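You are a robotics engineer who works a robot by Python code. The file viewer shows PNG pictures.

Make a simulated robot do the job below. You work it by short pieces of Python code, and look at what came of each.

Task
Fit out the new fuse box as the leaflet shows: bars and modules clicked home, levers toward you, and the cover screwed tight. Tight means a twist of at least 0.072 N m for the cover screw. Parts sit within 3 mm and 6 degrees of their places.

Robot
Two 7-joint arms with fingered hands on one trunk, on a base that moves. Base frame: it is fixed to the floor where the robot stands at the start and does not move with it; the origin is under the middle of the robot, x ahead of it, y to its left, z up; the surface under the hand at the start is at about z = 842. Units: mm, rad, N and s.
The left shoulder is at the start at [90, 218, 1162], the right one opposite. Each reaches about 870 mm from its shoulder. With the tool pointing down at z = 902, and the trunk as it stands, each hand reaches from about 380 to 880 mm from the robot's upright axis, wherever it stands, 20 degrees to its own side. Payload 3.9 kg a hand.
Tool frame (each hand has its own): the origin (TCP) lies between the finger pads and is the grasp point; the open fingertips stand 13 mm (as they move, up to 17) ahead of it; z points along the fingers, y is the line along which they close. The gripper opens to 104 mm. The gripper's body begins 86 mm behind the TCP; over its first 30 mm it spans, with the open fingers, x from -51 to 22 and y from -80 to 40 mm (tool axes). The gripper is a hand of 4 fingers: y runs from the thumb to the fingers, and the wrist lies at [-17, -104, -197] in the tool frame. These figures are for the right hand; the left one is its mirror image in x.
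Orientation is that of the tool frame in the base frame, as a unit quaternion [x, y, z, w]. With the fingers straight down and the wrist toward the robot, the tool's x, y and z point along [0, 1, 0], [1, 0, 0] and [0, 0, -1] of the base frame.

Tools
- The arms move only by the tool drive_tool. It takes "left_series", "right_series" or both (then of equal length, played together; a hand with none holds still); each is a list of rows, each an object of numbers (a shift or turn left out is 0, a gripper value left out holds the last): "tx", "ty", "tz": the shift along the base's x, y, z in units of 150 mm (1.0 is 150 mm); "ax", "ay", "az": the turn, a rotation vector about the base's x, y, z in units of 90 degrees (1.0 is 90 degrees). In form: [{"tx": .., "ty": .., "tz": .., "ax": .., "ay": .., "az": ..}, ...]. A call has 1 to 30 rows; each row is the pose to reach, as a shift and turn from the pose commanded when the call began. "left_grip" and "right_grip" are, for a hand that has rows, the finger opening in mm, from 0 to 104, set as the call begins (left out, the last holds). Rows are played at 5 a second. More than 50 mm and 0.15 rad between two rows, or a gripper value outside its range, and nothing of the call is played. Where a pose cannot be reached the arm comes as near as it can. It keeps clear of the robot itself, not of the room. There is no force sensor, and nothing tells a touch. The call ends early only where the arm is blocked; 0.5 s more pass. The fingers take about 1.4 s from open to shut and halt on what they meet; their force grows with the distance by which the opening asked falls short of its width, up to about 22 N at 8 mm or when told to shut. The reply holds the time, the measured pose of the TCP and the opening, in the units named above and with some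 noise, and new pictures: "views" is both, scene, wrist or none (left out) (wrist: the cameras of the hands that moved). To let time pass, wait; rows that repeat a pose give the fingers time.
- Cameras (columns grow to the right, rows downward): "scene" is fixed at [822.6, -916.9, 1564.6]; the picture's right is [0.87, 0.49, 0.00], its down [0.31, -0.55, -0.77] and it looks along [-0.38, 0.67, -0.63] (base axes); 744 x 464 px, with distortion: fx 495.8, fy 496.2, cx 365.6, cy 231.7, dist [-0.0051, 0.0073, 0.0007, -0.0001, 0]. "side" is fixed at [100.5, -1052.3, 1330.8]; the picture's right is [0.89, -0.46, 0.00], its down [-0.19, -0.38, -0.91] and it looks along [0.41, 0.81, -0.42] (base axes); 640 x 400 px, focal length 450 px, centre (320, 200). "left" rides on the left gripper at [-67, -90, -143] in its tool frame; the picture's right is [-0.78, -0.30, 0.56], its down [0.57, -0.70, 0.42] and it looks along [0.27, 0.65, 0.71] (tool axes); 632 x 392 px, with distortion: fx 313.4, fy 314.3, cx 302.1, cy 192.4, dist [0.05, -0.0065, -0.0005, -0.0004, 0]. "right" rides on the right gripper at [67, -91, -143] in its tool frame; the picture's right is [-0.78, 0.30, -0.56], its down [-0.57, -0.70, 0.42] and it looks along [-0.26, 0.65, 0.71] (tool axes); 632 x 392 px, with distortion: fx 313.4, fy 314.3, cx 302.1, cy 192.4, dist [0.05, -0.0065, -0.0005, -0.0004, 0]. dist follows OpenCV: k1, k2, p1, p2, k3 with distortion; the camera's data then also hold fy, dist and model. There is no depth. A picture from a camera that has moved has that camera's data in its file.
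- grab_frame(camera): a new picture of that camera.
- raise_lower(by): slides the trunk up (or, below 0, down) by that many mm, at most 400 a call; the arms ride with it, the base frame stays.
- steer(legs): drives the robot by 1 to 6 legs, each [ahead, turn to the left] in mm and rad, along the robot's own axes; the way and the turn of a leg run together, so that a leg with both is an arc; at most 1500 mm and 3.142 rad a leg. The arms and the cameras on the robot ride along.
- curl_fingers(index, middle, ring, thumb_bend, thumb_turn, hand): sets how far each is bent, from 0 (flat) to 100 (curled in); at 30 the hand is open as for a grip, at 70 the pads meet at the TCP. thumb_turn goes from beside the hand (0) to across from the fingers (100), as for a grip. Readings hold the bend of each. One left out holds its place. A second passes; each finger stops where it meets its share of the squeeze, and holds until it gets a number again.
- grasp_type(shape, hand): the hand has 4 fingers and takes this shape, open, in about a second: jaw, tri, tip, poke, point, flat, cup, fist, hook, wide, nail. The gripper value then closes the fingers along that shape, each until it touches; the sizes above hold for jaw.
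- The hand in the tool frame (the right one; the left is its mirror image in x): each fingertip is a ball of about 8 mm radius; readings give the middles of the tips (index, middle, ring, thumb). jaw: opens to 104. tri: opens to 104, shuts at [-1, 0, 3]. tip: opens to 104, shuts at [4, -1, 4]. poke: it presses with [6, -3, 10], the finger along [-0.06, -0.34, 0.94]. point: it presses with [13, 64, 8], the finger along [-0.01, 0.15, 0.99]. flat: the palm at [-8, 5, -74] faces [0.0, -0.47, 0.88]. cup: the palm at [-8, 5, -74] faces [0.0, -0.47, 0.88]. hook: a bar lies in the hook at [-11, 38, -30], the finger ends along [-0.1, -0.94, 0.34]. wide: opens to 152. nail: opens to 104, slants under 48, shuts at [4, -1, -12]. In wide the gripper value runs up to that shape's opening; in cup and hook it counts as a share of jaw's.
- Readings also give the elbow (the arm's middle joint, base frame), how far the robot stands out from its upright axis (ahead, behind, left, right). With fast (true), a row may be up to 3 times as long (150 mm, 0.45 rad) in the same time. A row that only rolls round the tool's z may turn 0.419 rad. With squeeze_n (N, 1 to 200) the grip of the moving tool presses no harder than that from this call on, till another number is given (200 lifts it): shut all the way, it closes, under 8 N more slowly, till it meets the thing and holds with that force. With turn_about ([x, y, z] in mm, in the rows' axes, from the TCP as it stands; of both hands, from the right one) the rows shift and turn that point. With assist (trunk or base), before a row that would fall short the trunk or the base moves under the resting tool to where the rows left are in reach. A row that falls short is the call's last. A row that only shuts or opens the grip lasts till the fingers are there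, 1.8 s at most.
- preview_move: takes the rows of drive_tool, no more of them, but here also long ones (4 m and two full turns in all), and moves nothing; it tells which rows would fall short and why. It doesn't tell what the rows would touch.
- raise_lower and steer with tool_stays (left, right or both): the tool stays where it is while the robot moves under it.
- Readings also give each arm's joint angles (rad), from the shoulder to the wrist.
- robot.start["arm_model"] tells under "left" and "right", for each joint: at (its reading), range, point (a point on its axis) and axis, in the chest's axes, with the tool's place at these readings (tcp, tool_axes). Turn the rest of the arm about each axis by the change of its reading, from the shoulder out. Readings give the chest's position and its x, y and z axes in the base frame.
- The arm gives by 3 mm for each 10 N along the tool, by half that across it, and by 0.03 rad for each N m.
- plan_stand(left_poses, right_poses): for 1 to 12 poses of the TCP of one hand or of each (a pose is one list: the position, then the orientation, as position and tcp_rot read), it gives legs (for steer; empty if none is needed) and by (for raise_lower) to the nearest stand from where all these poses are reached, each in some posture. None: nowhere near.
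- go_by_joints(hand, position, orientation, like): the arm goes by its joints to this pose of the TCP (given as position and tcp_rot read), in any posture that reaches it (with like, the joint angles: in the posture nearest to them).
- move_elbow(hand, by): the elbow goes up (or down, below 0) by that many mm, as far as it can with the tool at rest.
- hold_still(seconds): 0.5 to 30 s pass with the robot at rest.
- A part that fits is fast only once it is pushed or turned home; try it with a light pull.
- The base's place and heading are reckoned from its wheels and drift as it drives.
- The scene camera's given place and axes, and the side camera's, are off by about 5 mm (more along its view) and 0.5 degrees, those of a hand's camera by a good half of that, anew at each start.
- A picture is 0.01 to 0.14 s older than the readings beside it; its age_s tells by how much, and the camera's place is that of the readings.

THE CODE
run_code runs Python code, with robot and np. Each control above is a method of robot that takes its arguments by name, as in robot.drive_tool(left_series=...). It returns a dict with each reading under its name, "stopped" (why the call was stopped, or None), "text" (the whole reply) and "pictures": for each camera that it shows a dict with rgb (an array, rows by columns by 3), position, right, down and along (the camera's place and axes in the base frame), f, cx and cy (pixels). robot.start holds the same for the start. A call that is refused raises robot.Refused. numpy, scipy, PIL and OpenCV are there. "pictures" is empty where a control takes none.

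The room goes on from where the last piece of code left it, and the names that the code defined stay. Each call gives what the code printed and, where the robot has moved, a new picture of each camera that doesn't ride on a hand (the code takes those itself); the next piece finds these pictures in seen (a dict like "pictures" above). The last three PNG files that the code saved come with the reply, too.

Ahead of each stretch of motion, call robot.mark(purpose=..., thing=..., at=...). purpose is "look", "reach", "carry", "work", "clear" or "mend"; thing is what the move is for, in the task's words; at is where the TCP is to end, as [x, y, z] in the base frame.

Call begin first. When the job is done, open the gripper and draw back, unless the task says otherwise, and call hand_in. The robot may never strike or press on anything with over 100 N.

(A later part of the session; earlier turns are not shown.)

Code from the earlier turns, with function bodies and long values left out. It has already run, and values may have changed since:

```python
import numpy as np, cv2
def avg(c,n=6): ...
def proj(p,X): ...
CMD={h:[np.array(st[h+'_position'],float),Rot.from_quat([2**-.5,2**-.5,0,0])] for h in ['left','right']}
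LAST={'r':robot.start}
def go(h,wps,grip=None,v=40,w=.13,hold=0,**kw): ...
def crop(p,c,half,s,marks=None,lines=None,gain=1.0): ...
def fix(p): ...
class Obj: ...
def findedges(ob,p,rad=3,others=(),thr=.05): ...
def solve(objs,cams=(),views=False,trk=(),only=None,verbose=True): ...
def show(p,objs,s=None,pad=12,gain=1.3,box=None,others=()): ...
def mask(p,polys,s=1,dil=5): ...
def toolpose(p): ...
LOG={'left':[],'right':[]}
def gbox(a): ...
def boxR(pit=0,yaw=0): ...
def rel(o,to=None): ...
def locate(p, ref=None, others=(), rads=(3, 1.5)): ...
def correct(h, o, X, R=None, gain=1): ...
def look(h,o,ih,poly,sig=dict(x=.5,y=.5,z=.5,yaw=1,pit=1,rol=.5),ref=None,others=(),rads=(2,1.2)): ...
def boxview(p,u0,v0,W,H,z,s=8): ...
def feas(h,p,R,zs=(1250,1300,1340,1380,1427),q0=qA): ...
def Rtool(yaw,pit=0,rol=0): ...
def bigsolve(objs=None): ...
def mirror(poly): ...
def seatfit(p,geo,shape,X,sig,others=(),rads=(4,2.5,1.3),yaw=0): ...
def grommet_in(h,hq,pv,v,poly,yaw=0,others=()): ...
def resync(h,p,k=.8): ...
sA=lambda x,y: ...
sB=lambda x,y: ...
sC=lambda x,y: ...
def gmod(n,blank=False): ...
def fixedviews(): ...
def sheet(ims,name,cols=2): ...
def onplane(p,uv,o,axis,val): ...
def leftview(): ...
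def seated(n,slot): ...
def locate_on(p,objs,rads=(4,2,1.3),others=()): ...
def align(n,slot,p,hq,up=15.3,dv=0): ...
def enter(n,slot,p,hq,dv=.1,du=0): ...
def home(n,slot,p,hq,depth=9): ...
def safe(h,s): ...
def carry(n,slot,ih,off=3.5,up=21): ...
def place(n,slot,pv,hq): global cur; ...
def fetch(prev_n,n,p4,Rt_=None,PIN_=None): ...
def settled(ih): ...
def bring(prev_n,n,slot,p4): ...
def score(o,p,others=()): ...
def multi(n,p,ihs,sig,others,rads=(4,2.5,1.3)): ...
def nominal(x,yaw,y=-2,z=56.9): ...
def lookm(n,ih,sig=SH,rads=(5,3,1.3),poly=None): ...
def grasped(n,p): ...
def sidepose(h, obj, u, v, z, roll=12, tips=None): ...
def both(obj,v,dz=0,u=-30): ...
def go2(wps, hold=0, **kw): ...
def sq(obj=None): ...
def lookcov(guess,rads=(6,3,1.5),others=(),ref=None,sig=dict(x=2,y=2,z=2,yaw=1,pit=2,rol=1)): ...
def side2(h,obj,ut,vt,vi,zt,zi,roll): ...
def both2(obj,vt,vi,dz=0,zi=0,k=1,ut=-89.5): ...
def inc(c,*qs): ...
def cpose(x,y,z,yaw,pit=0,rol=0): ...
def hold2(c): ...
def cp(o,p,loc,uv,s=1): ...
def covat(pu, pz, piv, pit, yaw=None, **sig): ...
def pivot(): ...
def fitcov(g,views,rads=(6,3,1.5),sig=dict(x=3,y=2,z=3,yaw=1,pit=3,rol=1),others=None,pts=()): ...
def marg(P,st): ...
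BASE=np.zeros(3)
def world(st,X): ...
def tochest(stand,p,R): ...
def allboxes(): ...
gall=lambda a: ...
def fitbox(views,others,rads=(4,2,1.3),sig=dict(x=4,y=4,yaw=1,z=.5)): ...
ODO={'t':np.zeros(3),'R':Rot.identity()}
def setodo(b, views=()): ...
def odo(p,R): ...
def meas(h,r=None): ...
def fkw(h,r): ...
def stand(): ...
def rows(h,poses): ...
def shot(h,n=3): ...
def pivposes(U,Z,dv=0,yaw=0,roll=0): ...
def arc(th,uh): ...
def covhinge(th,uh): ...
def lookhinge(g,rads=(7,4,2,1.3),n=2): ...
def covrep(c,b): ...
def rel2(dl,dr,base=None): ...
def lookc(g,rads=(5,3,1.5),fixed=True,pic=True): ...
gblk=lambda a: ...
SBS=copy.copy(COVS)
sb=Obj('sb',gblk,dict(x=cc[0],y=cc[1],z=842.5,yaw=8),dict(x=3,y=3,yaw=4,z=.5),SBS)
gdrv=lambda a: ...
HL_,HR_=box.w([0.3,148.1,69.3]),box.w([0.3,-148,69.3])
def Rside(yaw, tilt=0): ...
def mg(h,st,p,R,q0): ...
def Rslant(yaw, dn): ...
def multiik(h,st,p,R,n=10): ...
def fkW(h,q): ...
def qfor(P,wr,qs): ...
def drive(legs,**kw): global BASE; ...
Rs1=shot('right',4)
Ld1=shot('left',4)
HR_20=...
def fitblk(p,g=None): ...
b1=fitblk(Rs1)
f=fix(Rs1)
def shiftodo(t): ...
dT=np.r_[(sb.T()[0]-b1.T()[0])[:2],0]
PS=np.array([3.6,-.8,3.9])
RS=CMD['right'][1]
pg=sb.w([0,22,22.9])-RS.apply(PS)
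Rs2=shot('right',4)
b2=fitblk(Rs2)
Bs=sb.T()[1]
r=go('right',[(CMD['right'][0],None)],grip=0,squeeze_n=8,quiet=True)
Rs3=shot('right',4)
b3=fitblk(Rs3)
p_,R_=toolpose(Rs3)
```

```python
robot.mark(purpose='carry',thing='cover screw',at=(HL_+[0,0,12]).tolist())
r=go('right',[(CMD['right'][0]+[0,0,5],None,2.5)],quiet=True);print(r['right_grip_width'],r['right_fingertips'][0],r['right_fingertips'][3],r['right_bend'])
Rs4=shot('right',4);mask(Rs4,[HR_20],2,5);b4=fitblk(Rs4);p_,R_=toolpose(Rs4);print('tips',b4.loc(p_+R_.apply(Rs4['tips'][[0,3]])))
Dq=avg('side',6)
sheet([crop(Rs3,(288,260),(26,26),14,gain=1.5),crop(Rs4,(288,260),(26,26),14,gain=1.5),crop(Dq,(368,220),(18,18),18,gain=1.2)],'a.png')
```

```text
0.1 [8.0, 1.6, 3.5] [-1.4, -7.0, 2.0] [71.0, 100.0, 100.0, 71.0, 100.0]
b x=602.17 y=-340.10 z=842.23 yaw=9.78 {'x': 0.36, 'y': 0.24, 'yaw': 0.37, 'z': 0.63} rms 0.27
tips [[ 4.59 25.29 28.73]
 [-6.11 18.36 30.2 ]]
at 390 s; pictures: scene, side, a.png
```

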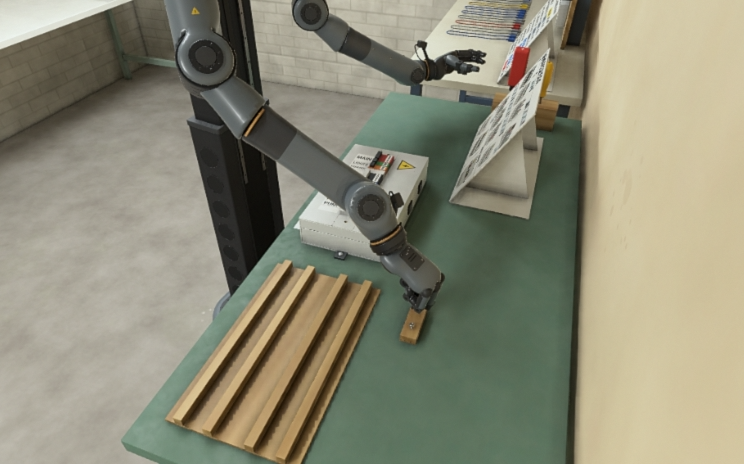

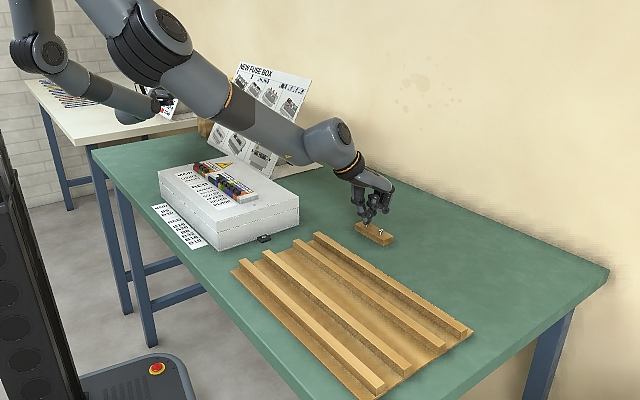

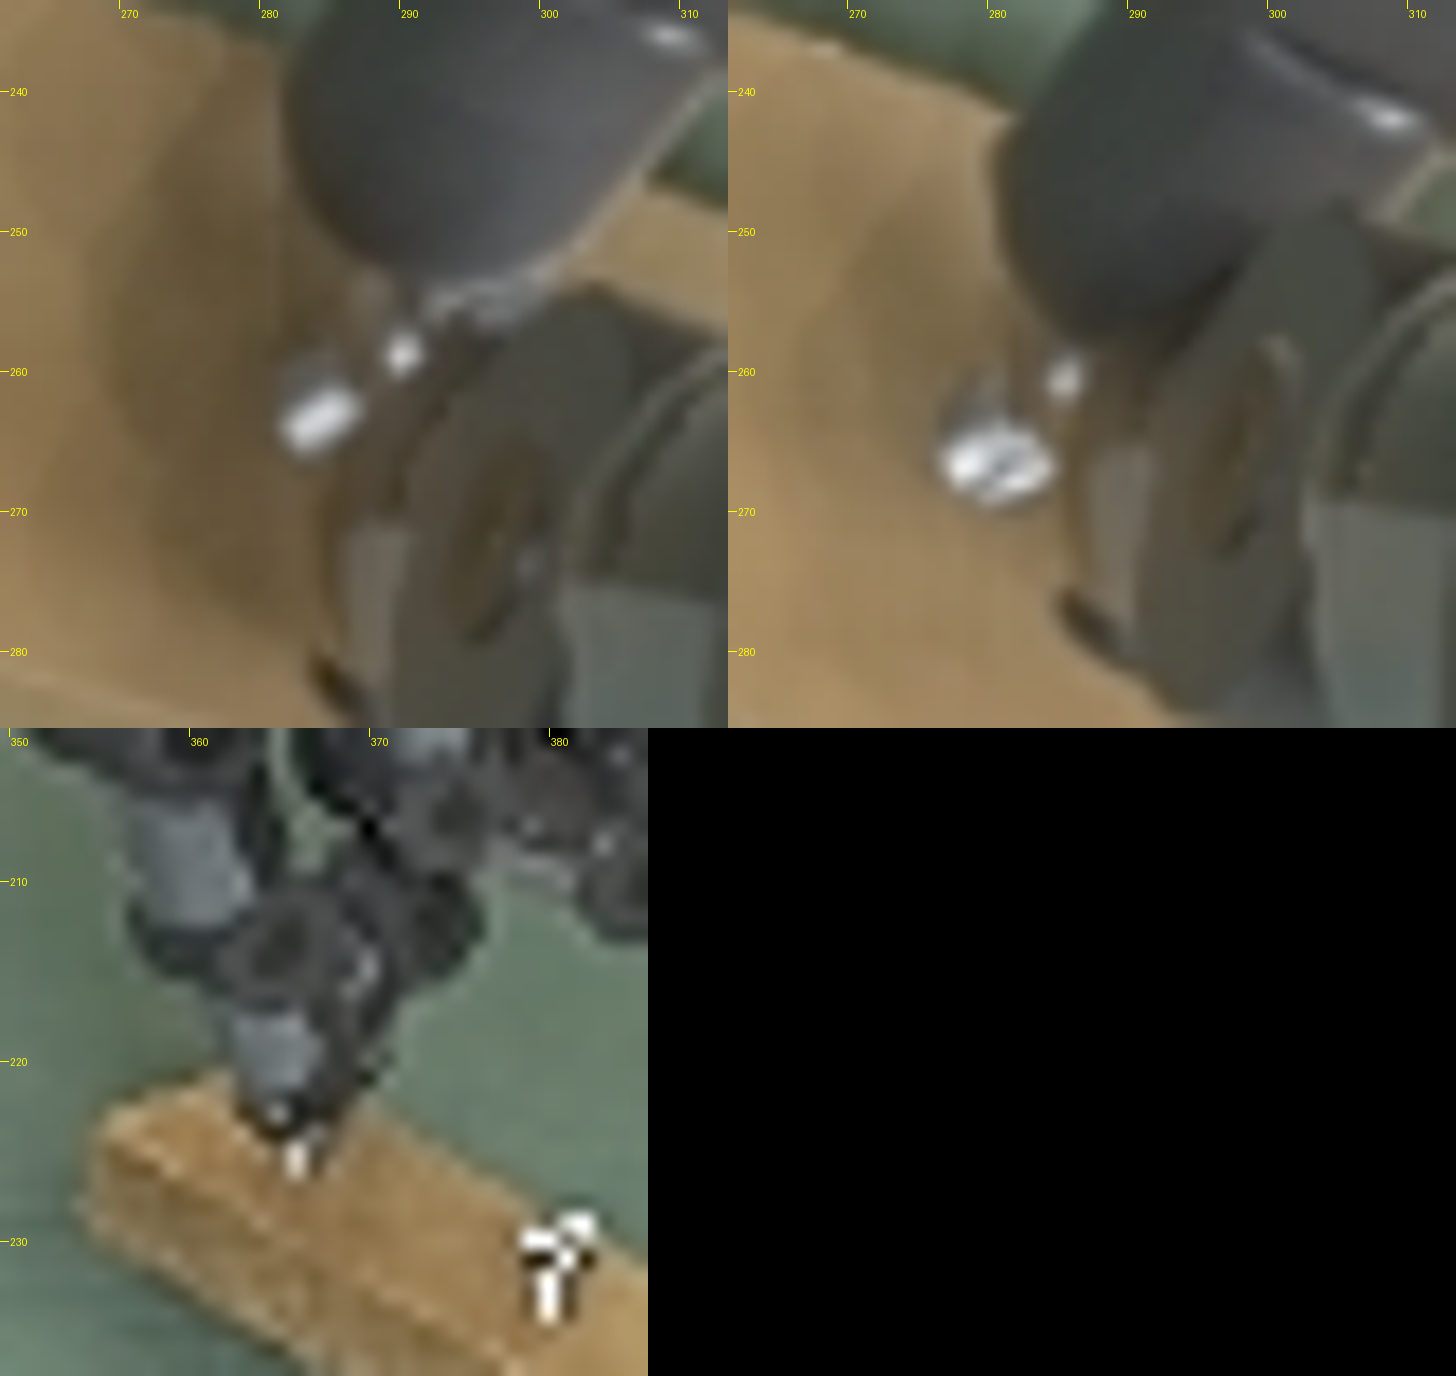

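```python
robot.mark(purpose='mend',thing='cover screw',at=(CMD['right'][0]-[0,0,7.4]).tolist())
p0=CMD['right'][0]+Bs@[.2,.4,0]
r=go('right',[(CMD['right'][0],None)],grip=17,quiet=True);print(r['right_grip_width'],r['right_fingertips'][0],r['right_fingertips'][3])
r=go('right',[(p0-[0,0,7.4],None,2.5)],quiet=True);print(r['right_grip_width'],r['right_fingertips'][0],r['right_fingertips'][3])
Rs5=shot('right',4);mask(Rs5,[HR_20],2,5);b5=fitblk(Rs5);p_,R_=toolpose(Rs5);print(Rs5['raw'],'tips',b5.loc(p_+R_.apply(Rs5['tips'][[0,3]])))
Dq=avg('side',6);Dq['hand']='side';Sq=avg('scene',6);Sq['hand']='scene';tw=p_+R_.apply(Rs5['tips'][[0,3]])
sheet([crop(fix(Rs5),(292,255),(34,34),11,gain=1.5,marks=list(tw)+[b5.w([0,22,z]) for z in(14.9,22.3,25.4)]),crop(fix(Dq),(368,220),(18,18),20,gain=1.2,marks=list(tw)+[b5.w([0,22,z]) for z in(14.9,25.4)])],'a.png')
```

```text
16.6 [8.2, 14.9, 3.8] [0.8, -17.3, 3.1]
16.4 [8.2, 14.9, 3.8] [0.8, -17.3, 3.1]
b x=602.17 y=-340.39 z=842.29 yaw=9.76 {'x': 0.39, 'y': 0.23, 'yaw': 0.31, 'z': 0.6} rms 0.23
[[-0.17 -0.31  0.79]
 [-0.38 -0.37  0.15]
 [-0.46  1.28  0.86]
 [ 0.48  0.08  0.47]] tips [[ 18.23  22.86  21.34]
 [-14.8   23.82  22.07]]
at 392 s; pictures: scene, side, a.png
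```

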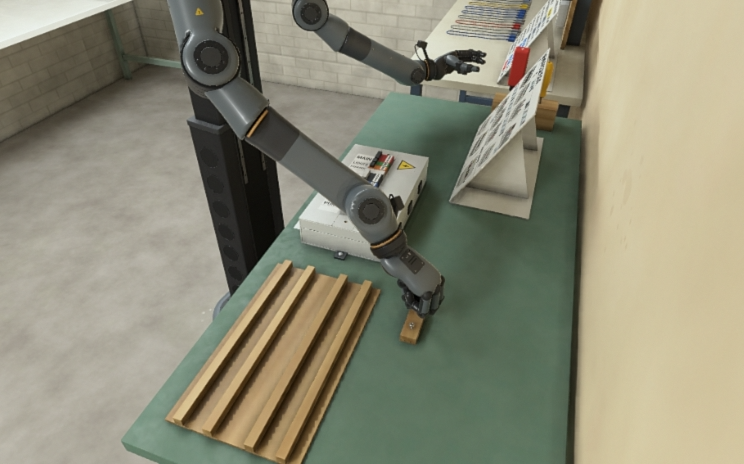

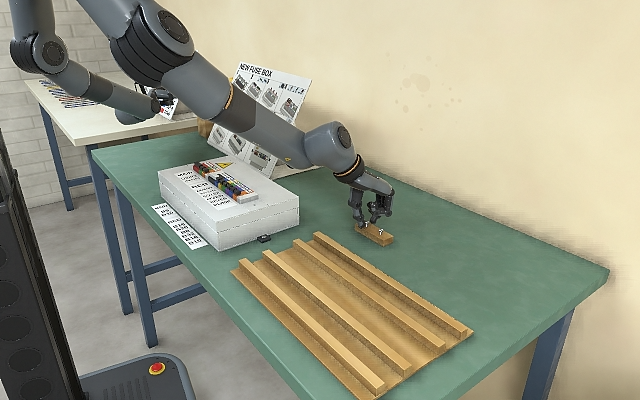

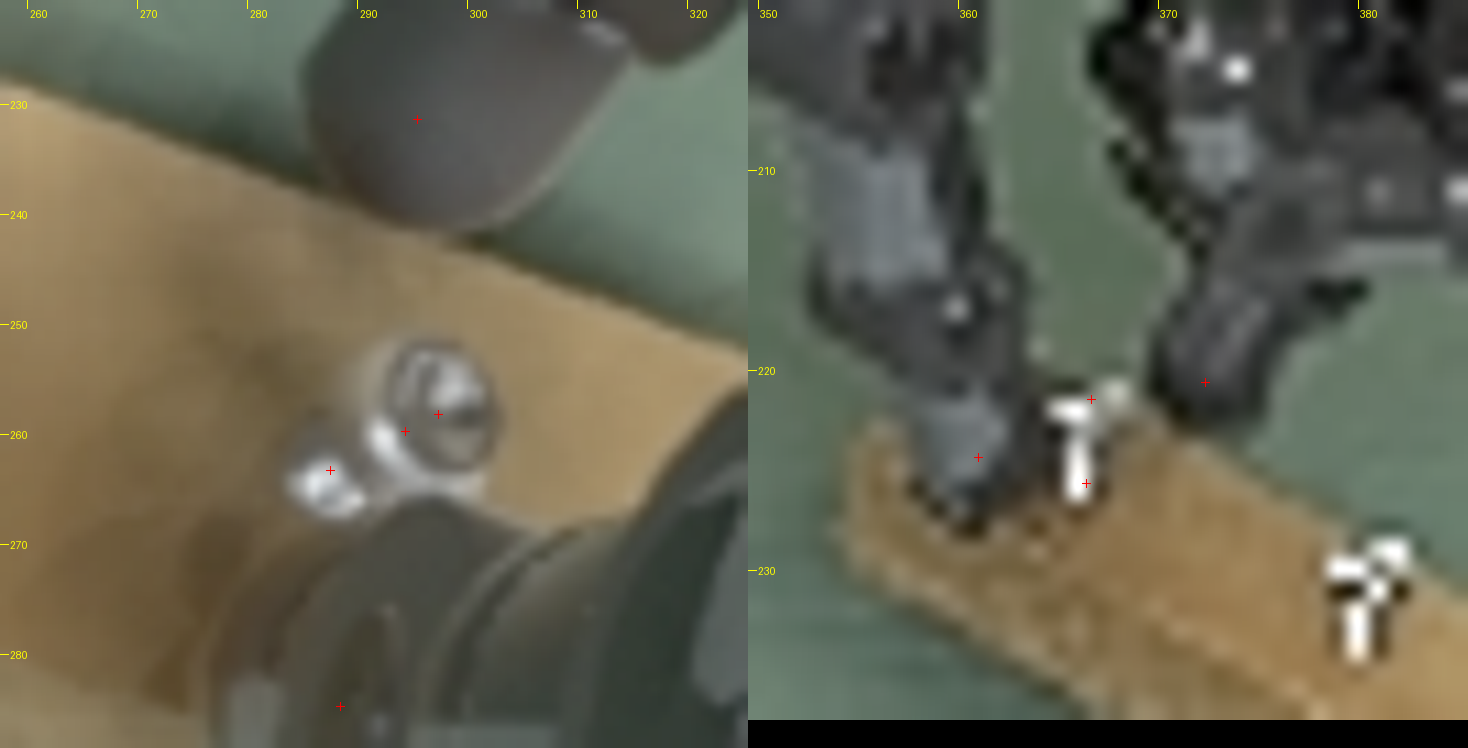

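```python
r=go('right',[(CMD['right'][0]+Bs@[-1.2,-.5,.3],None)],quiet=True)
r=go('right',[(CMD['right'][0],None)],grip=0,squeeze_n=8,quiet=True);print(r['right_grip_width'],r['right_fingertips'][0],r['right_fingertips'][3],r['right_bend'])
Rs6=shot('right',4);mask(Rs6,[HR_20],2,5);b6=fitblk(Rs6);p_,R_=toolpose(Rs6);print('tips',b6.loc(p_+R_.apply(Rs6['tips'][[0,3]])))
robot.mark(purpose='carry',thing='cover screw',at=(HL_+[0,0,12]).tolist())
r=go('right',[(CMD['right'][0]+[0,0,5],None,2.5)],quiet=True);print(r['right_grip_width'],r['right_fingertips'][0],r['right_fingertips'][3],r['right_bend'])
Rs7=shot('right',4);mask(Rs7,[HR_20],2,5);b7=fitblk(Rs7);p_,R_=toolpose(Rs7);print('tips',b7.loc(p_+R_.apply(Rs7['tips'][[0,3]])))
Dq=avg('side',6)
sheet([crop(Rs6,(288,260),(26,26),14,gain=1.5),crop(Rs7,(288,260),(26,26),14,gain=1.5),crop(Dq,(368,220),(18,18),18,gain=1.2)],'a.png')
```

```text
8.7 [7.9, 12.1, 4.3] [0.0, -13.4, 3.4] [66.0, 99.0, 100.0, 66.0, 100.0]
b x=602.86 y=-339.86 z=842.58 yaw=9.98 {'x': 0.38, 'y': 0.23, 'yaw': 0.3, 'z': 0.61} rms 0.22
tips [[ 14.17  22.44  20.96]
 [-12.5   21.35  21.87]]
8.0 [7.2, 5.2, 2.5] [-0.3, -6.5, 1.3] [71.0, 100.0, 100.0, 66.0, 100.0]
b x=602.71 y=-340.17 z=842.31 yaw=9.90 {'x': 0.37, 'y': 0.22, 'yaw': 0.3, 'z': 0.61} rms 0.20
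tips [[ 5.28 23.89 28.88]
 [-7.94 19.62 30.06]]
at 395 s; pictures: scene, side, a.png
```

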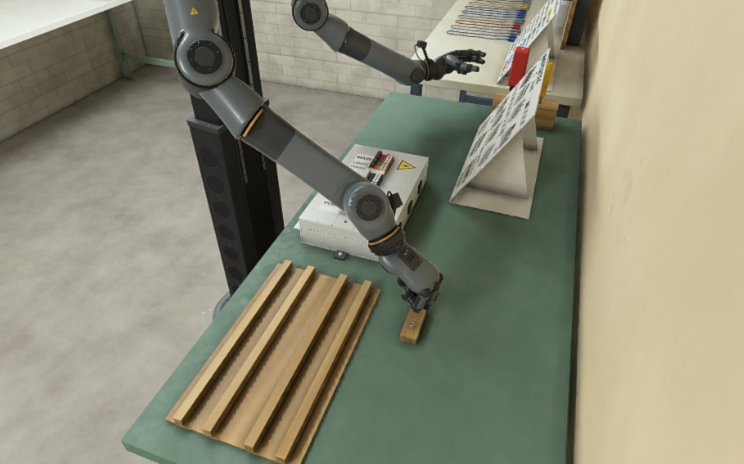

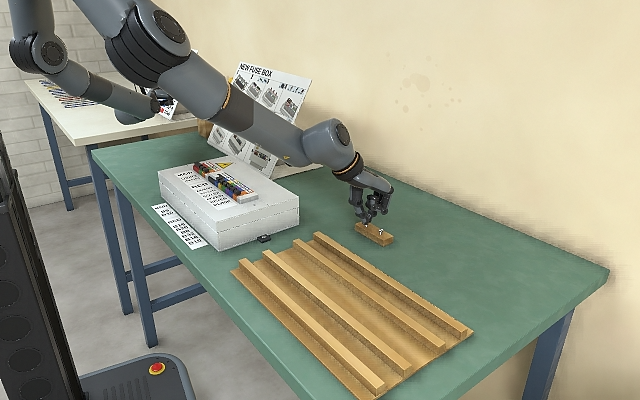

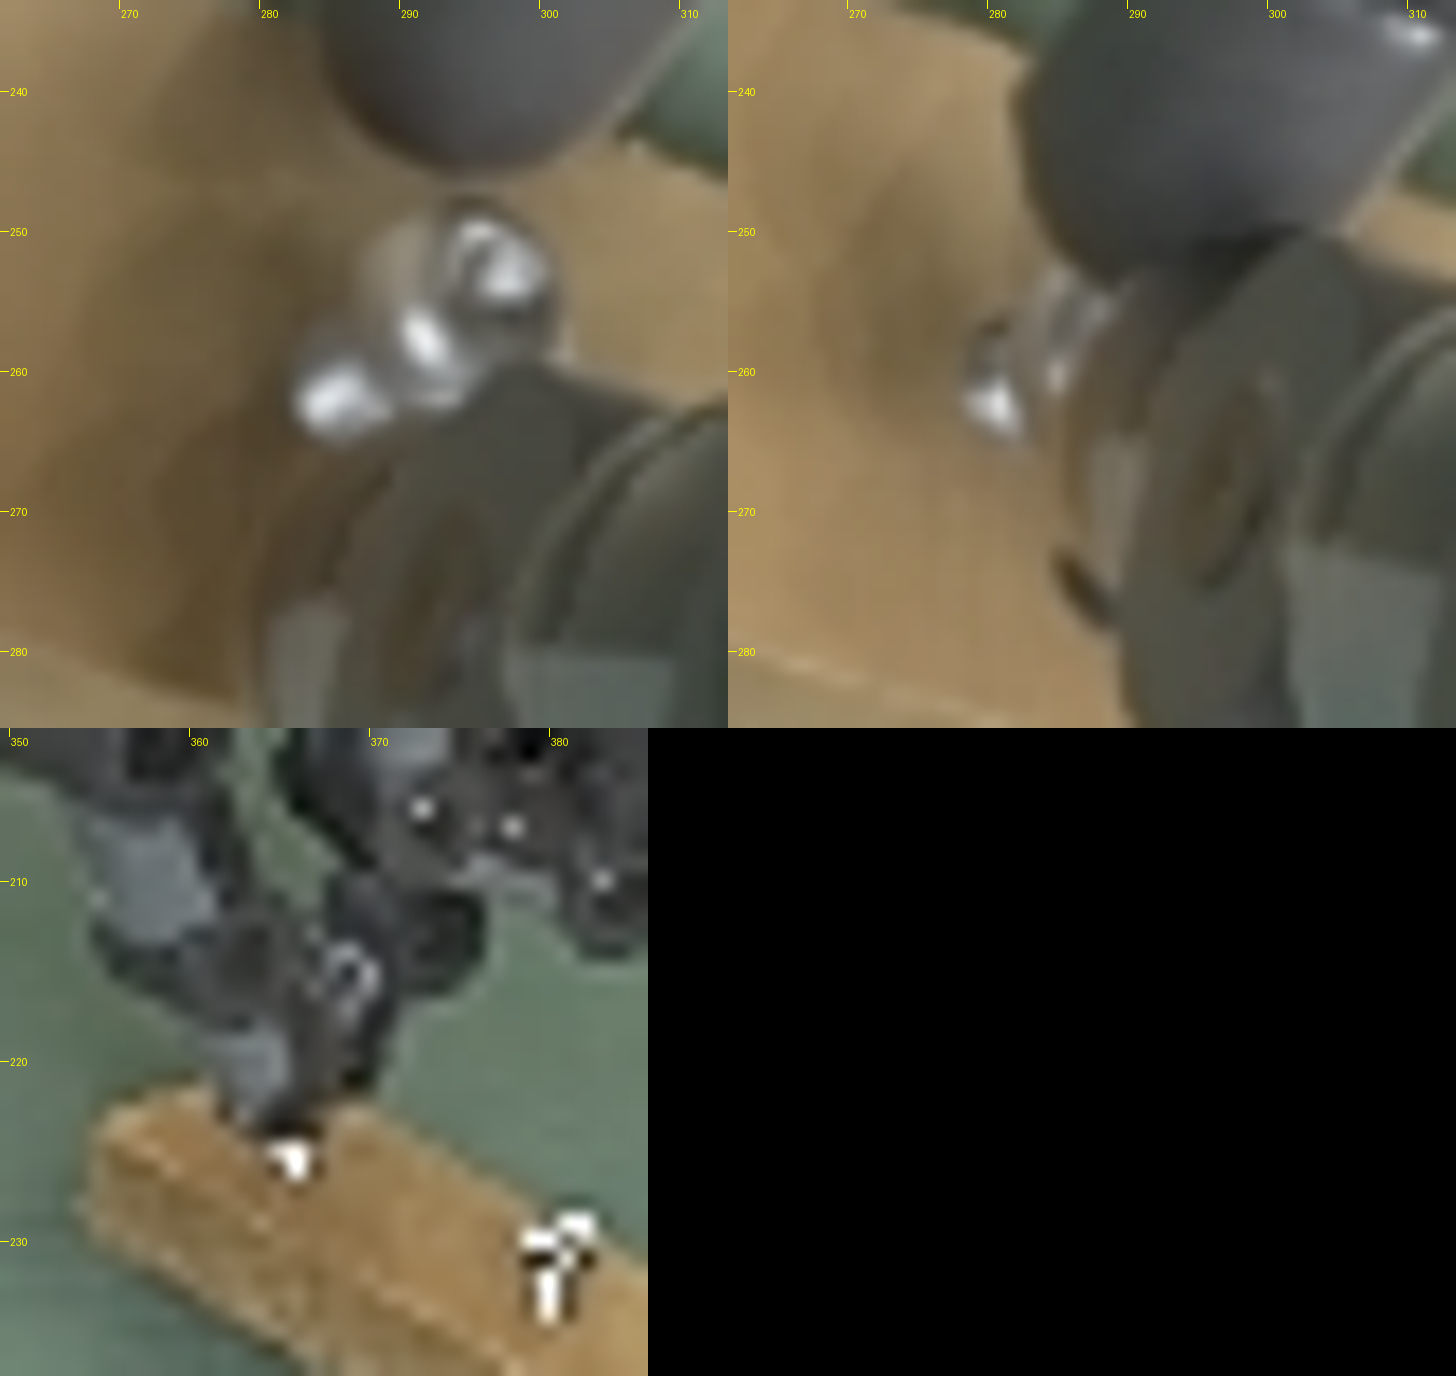

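```python
robot.mark(purpose='mend',thing='cover screw',at=(CMD['right'][0]-[0,0,3.8]).tolist())
r=go('right',[(CMD['right'][0],None)],grip=10,quiet=True);print(r['right_grip_width'],r['right_fingertips'][0],r['right_fingertips'][3])
r=go('right',[(CMD['right'][0]+Bs@[.4,.2,-3.8],None,2)],quiet=True);print(r['right_grip_width'],r['right_fingertips'][0],r['right_fingertips'][3])
Rs8=shot('right',4);mask(Rs8,[HR_20],2,5);b8=fitblk(Rs8,b7.par);p_,R_=toolpose(Rs8);print(Rs8['raw'],'tips',b8.loc(p_+R_.apply(Rs8['tips'][[0,3]])))
Dq=avg('side',6);Dq['hand']='side';tw=p_+R_.apply(Rs8['tips'][[0,3]])
sheet([crop(fix(Rs8),(292,255),(34,34),11,gain=1.5,marks=list(tw)+[b8.w([0,22,z]) for z in(14.9,22.3,25.4)]),crop(fix(Dq),(368,220),(18,18),20,gain=1.2,marks=list(tw)+[b8.w([0,22,z]) for z in(14.9,25.4)])],'a.png')
```

```text
8.7 [8.0, 11.4, 4.4] [-0.6, -14.4, 3.7]
8.6 [8.0, 11.4, 4.4] [-0.6, -14.4, 3.7]
b x=602.66 y=-340.88 z=842.49 yaw=9.89 {'x': 0.38, 'y': 0.24, 'yaw': 0.29, 'z': 0.62} rms 0.24
[[-0.86  0.5   0.6 ]
 [ 0.65  0.26  0.75]
 [-1.96  0.8   1.79]
 [-0.75 -0.11  1.27]] tips [[ 12.42  23.78  22.84]
 [-14.73  22.08  23.55]]
at 397 s; pictures: scene, side, a.png
```

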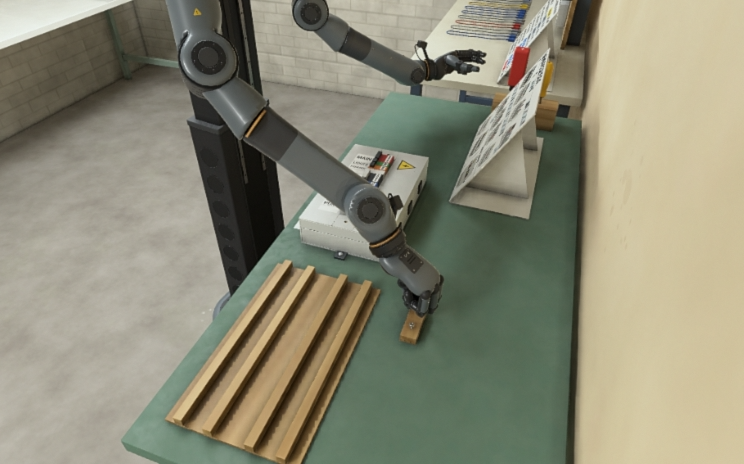

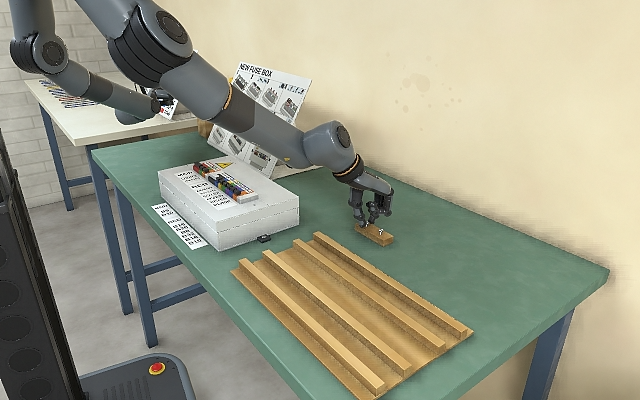

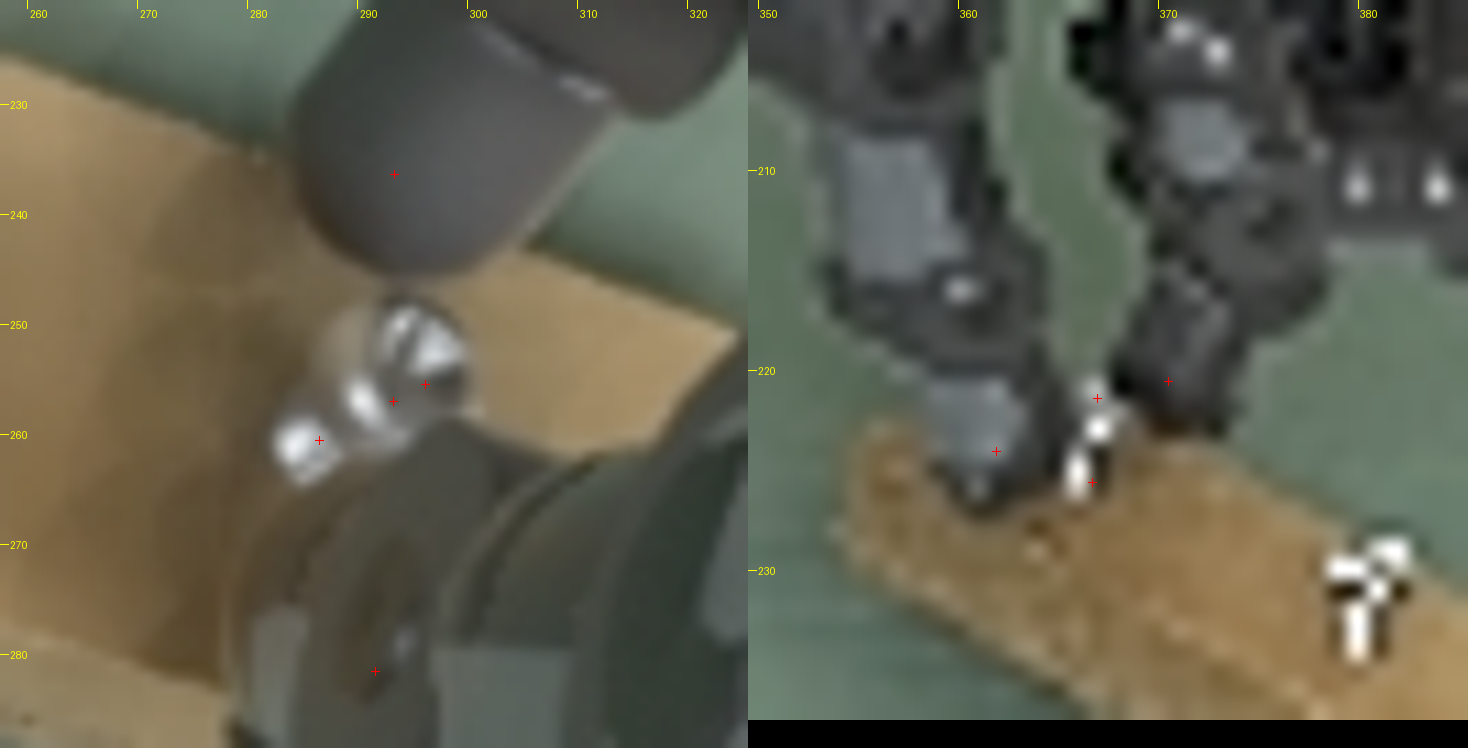

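```python
r=go('right',[(CMD['right'][0]+[0,0,16],None,8)],quiet=True)
r=robot.grasp_type(shape='nail',hand='right');LAST['r']=r;print(r['right_grip_width'],r['right_fingertips'],r['right_bend'])
r=go('right',[(CMD['right'][0],None)],grip=16,quiet=True);print(r['right_grip_width'],r['right_fingertips'],r['right_bend'])
Rs9=shot('right',4);mask(Rs9,[HR_20],2,9);b9=fitblk(Rs9,b8.par);p_,R_=toolpose(Rs9);print(Rs9['raw'],'tips',b9.loc(p_+R_.apply(Rs9['tips'][[0,3]])))
Dq=avg('side',8);Dq['hand']='side';Sq=avg('scene',8);Sq['hand']='scene';tw=p_+R_.apply(Rs9['tips'][[0,3]])
sheet([crop(fix(Rs9),(305,250),(60,60),8,gain=1.7,marks=list(tw)+[b9.w([0,22,z]) for z in(14.9,22.3,25.4)]),crop(fix(Dq),(368,210),(24,24),18,gain=1.3,marks=list(tw)+[b9.w([0,22,z]) for z in(14.9,25.4)])],'a.png')
```

```text
95.1 [[11.9, 53.6, 4.3], [-11.0, -4.2, -45.6], [-29.5, -6.4, -53.3], [-0.1, -59.9, 1.6]] [33.0, 93.0, 95.0, 34.0, 98.0]
15.5 [[8.1, 11.4, -12.5], [-11.1, -4.0, -48.1], [-30.2, -6.6, -56.1], [0.8, -15.2, -14.4]] [74.0, 94.0, 96.0, 50.0, 100.0]
b x=602.87 y=-340.06 z=842.61 yaw=9.94 {'x': 0.34, 'y': 0.21, 'yaw': 0.29, 'z': 0.6} rms 0.19
[[-1.61 -0.28  0.02]
 [-1.14  0.77  2.05]
 [-1.79  1.35  2.59]
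 [-0.74  0.38  1.93]] tips [[ 12.21  23.53  56.28]
 [-15.37  23.3   58.21]]
at 402 s; pictures: scene, side, a.png
```

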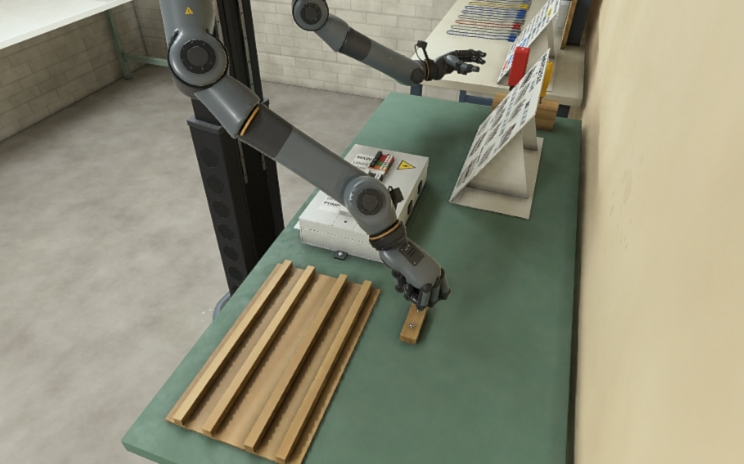

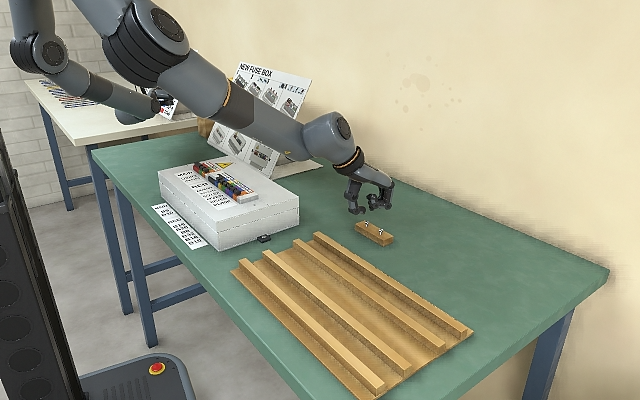

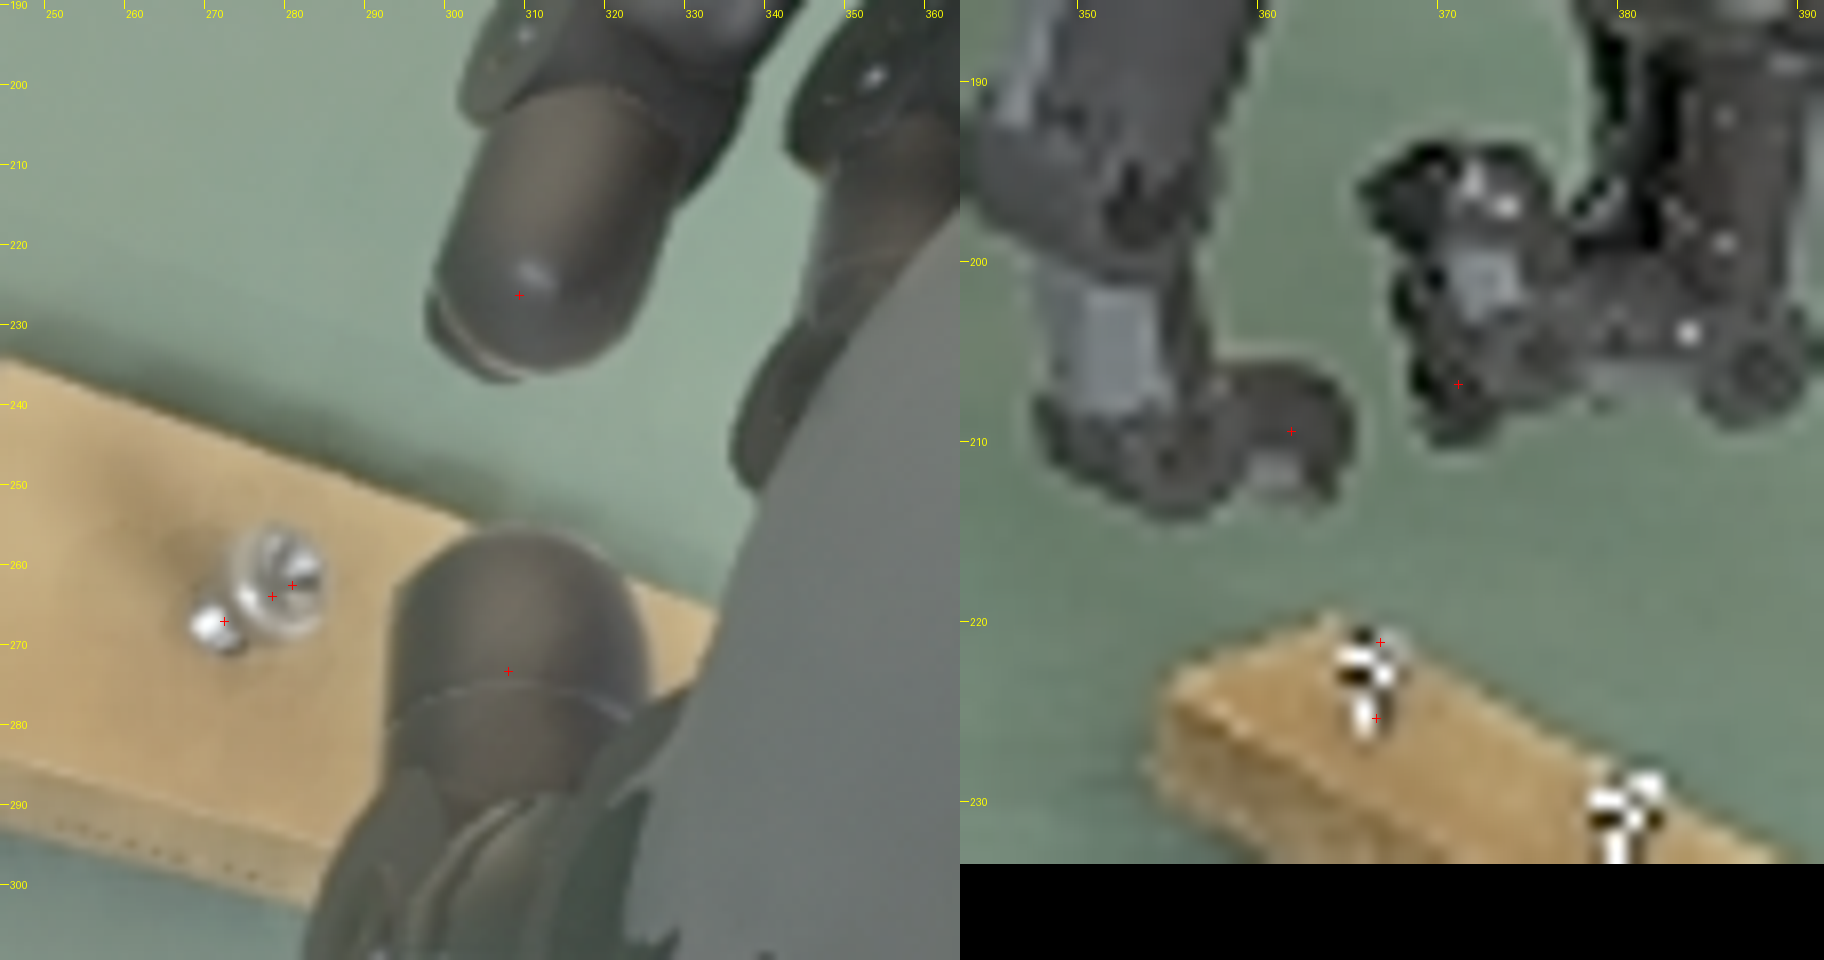

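```python
HR_N=[(590,470),(595,420),(640,330),(790,228),(880,235),(1264,400),(1264,784),(1080,784),(900,560),(775,660),(700,700),(570,680),(560,600),(583,520),(640,505),(672,470)]
p0=CMD['right'][0]+Bs@[1.6,-.7,-34.0]
robot.mark(purpose='reach',thing='cover screw',at=p0.tolist())
r=go('right',[(p0+[0,0,12],None,8),(p0+[0,0,4],None,4),(p0,None,2)],quiet=True);print(r['right_grip_width'],r['right_fingertips'][0],r['right_fingertips'][3])
def lookblk(g,v=22,pic=True,dil=7):
    p=shot('right',4);mask(p,[HR_N],2,dil);b=fitblk(p,g);p_,R_=toolpose(p);tw=p_+R_.apply(p['tips'][[0,3]]);print('tool-cmd',p['raw'][3],'tips',b.loc(tw).round(1).tolist())
    D_=avg('side',6);D_['hand']='side';c=proj(fix(D_),tw.mean(0))[0]
    ims=[crop(fix(p),(302,255),(36,36),11,gain=1.7,marks=list(tw)+[b.w([0,v,z]) for z in(14.9,22.3,25.4)]),crop(fix(D_),c,(18,18),20,gain=1.3,marks=list(tw))]
    if pic: sheet(ims,'a.png')
    return p,b,ims
Rn1,bn1,ims=lookblk(b9.par)
```

```text
15.6 [8.8, 15.1, -12.4] [0.1, -16.6, -13.2]
b x=601.68 y=-339.62 z=842.49 yaw=9.79 {'x': 0.48, 'y': 0.27, 'yaw': 0.43, 'z': 0.64} rms 0.21
tool-cmd [-0.59  1.08  1.75] tips [[18.9, 22.6, 22.1], [-14.0, 22.3, 22.9]]
at 403 s; pictures: scene, side, a.png
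```

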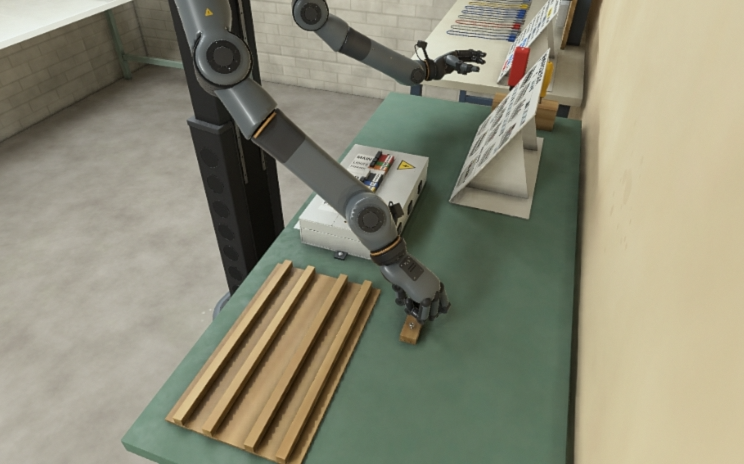

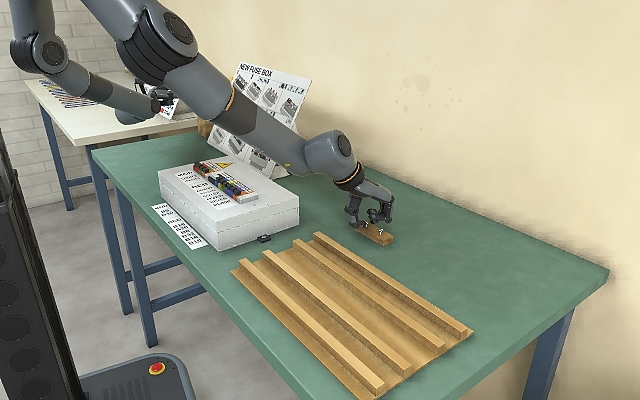

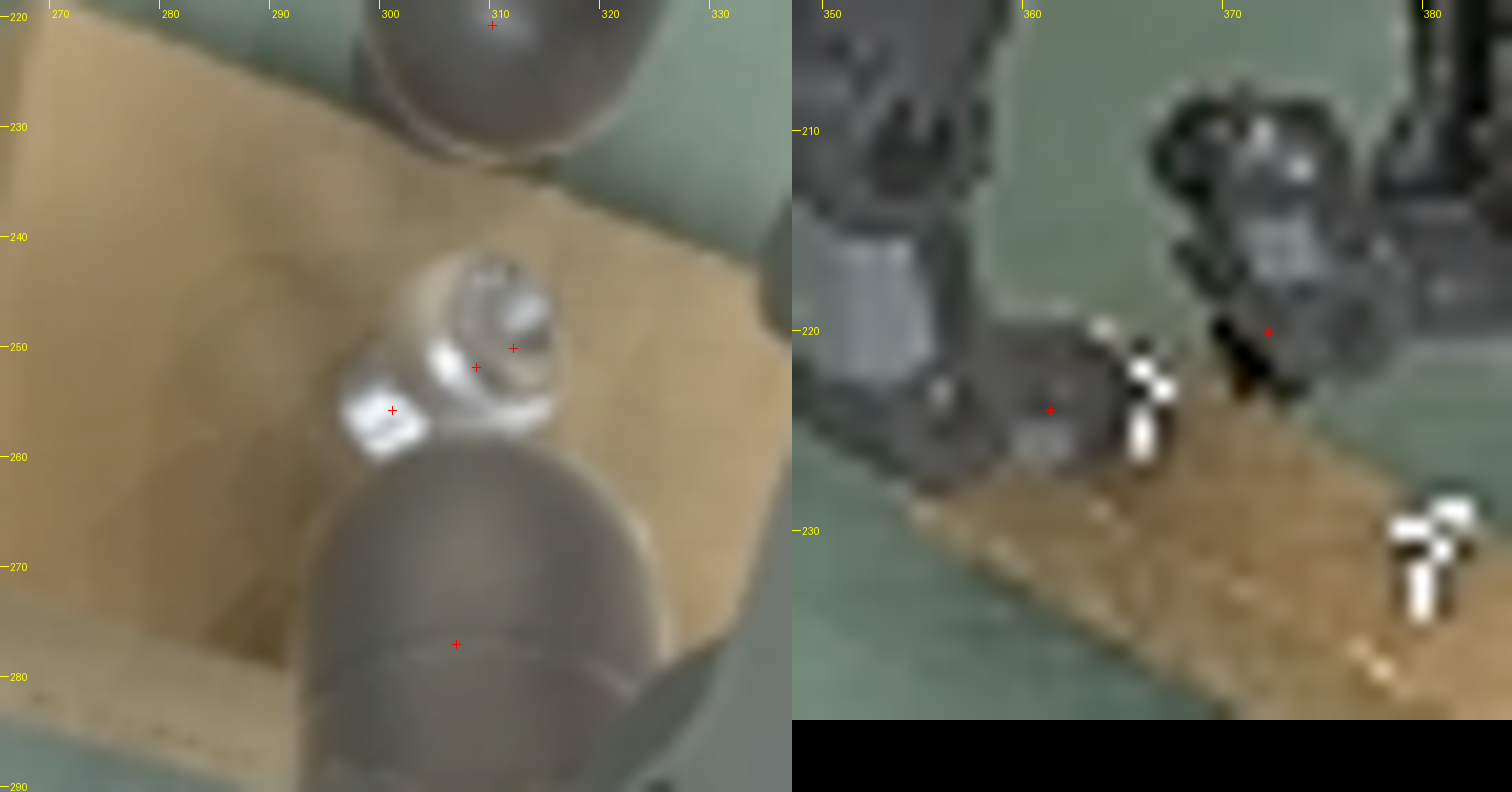

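```python
r=go('right',[(CMD['right'][0]+Bs@[-1.9,0,.2],None)],quiet=True)
r=go('right',[(CMD['right'][0],None)],grip=0,squeeze_n=5,quiet=True);print(r['time_s'],r['right_grip_width'],r['right_fingertips'][0],r['right_fingertips'][3],r['right_bend'])
Rn2,bn2,ims=lookblk(bn1.par)
```

```text
405.7 5.0 [8.1, 8.1, -11.6] [0.3, -12.1, -13.5] [75.0, 96.0, 98.0, 50.0, 100.0]
b x=601.83 y=-339.10 z=842.46 yaw=9.74 {'x': 0.49, 'y': 0.28, 'yaw': 0.52, 'z': 0.67} rms 0.23
tool-cmd [-0.79  1.64  1.01] tips [[9.7, 23.8, 20.8], [-11.8, 21.4, 22.7]]
at 406 s; pictures: scene, side, a.png
```

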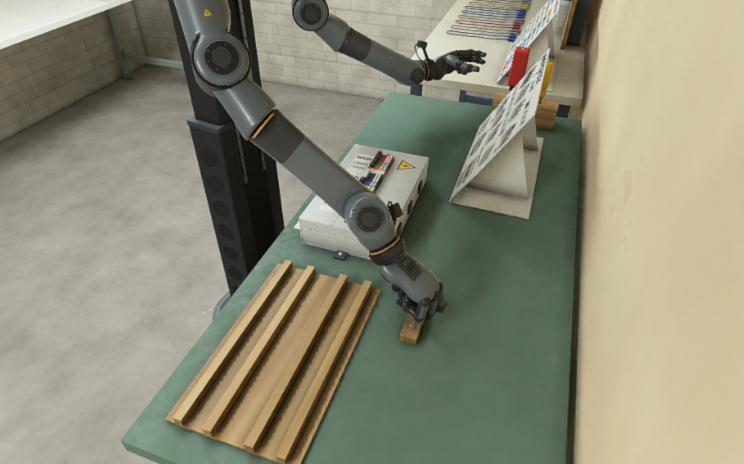

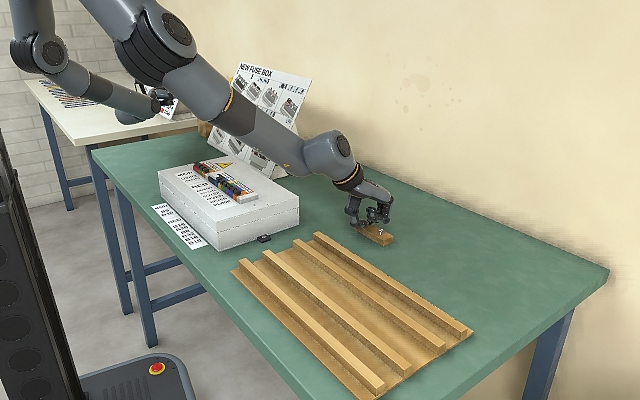

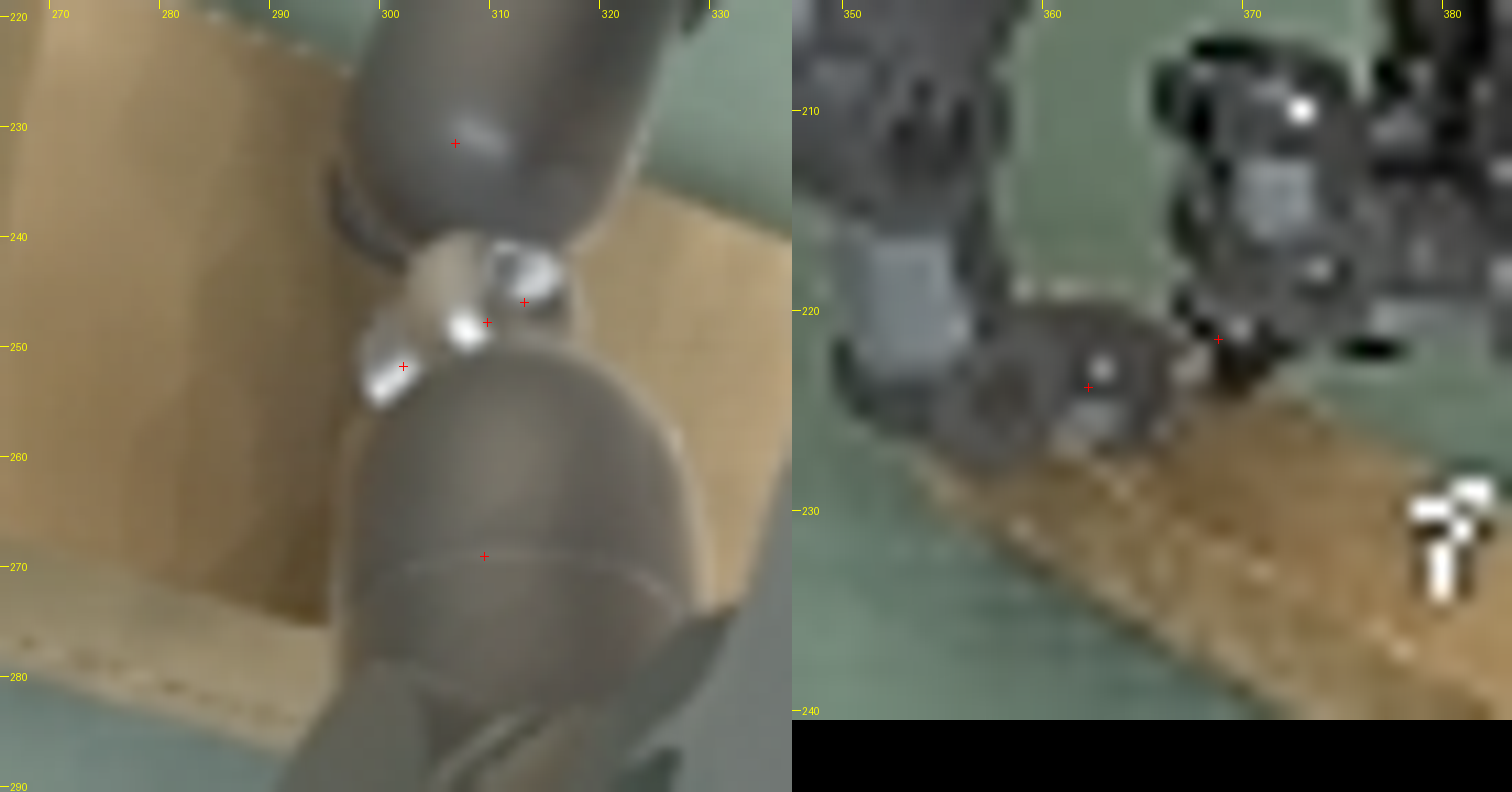

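```python
robot.mark(purpose='carry',thing='cover screw',at=(HL_+[0,0,0]).tolist())
r=go('right',[(CMD['right'][0]+[0,0,5],None,2.5)],quiet=True);print(r['time_s'],r['right_grip_width'],r['right_fingertips'][0],r['right_fingertips'][3],r['right_bend'])
Rn3,bn3,ims=lookblk(bn2.par)
```

```text
406.5 4.6 [8.1, 8.1, -11.6] [0.3, -12.1, -13.5] [75.0, 99.0, 100.0, 50.0, 100.0]
b x=602.93 y=-339.77 z=842.72 yaw=9.84 {'x': 0.45, 'y': 0.27, 'yaw': 0.43, 'z': 0.62} rms 0.20
tool-cmd [0.7  1.09 1.34] tips [[10.1, 23.9, 25.9], [-11.4, 21.5, 27.8]]
at 407 s; pictures: scene, side, a.png
```

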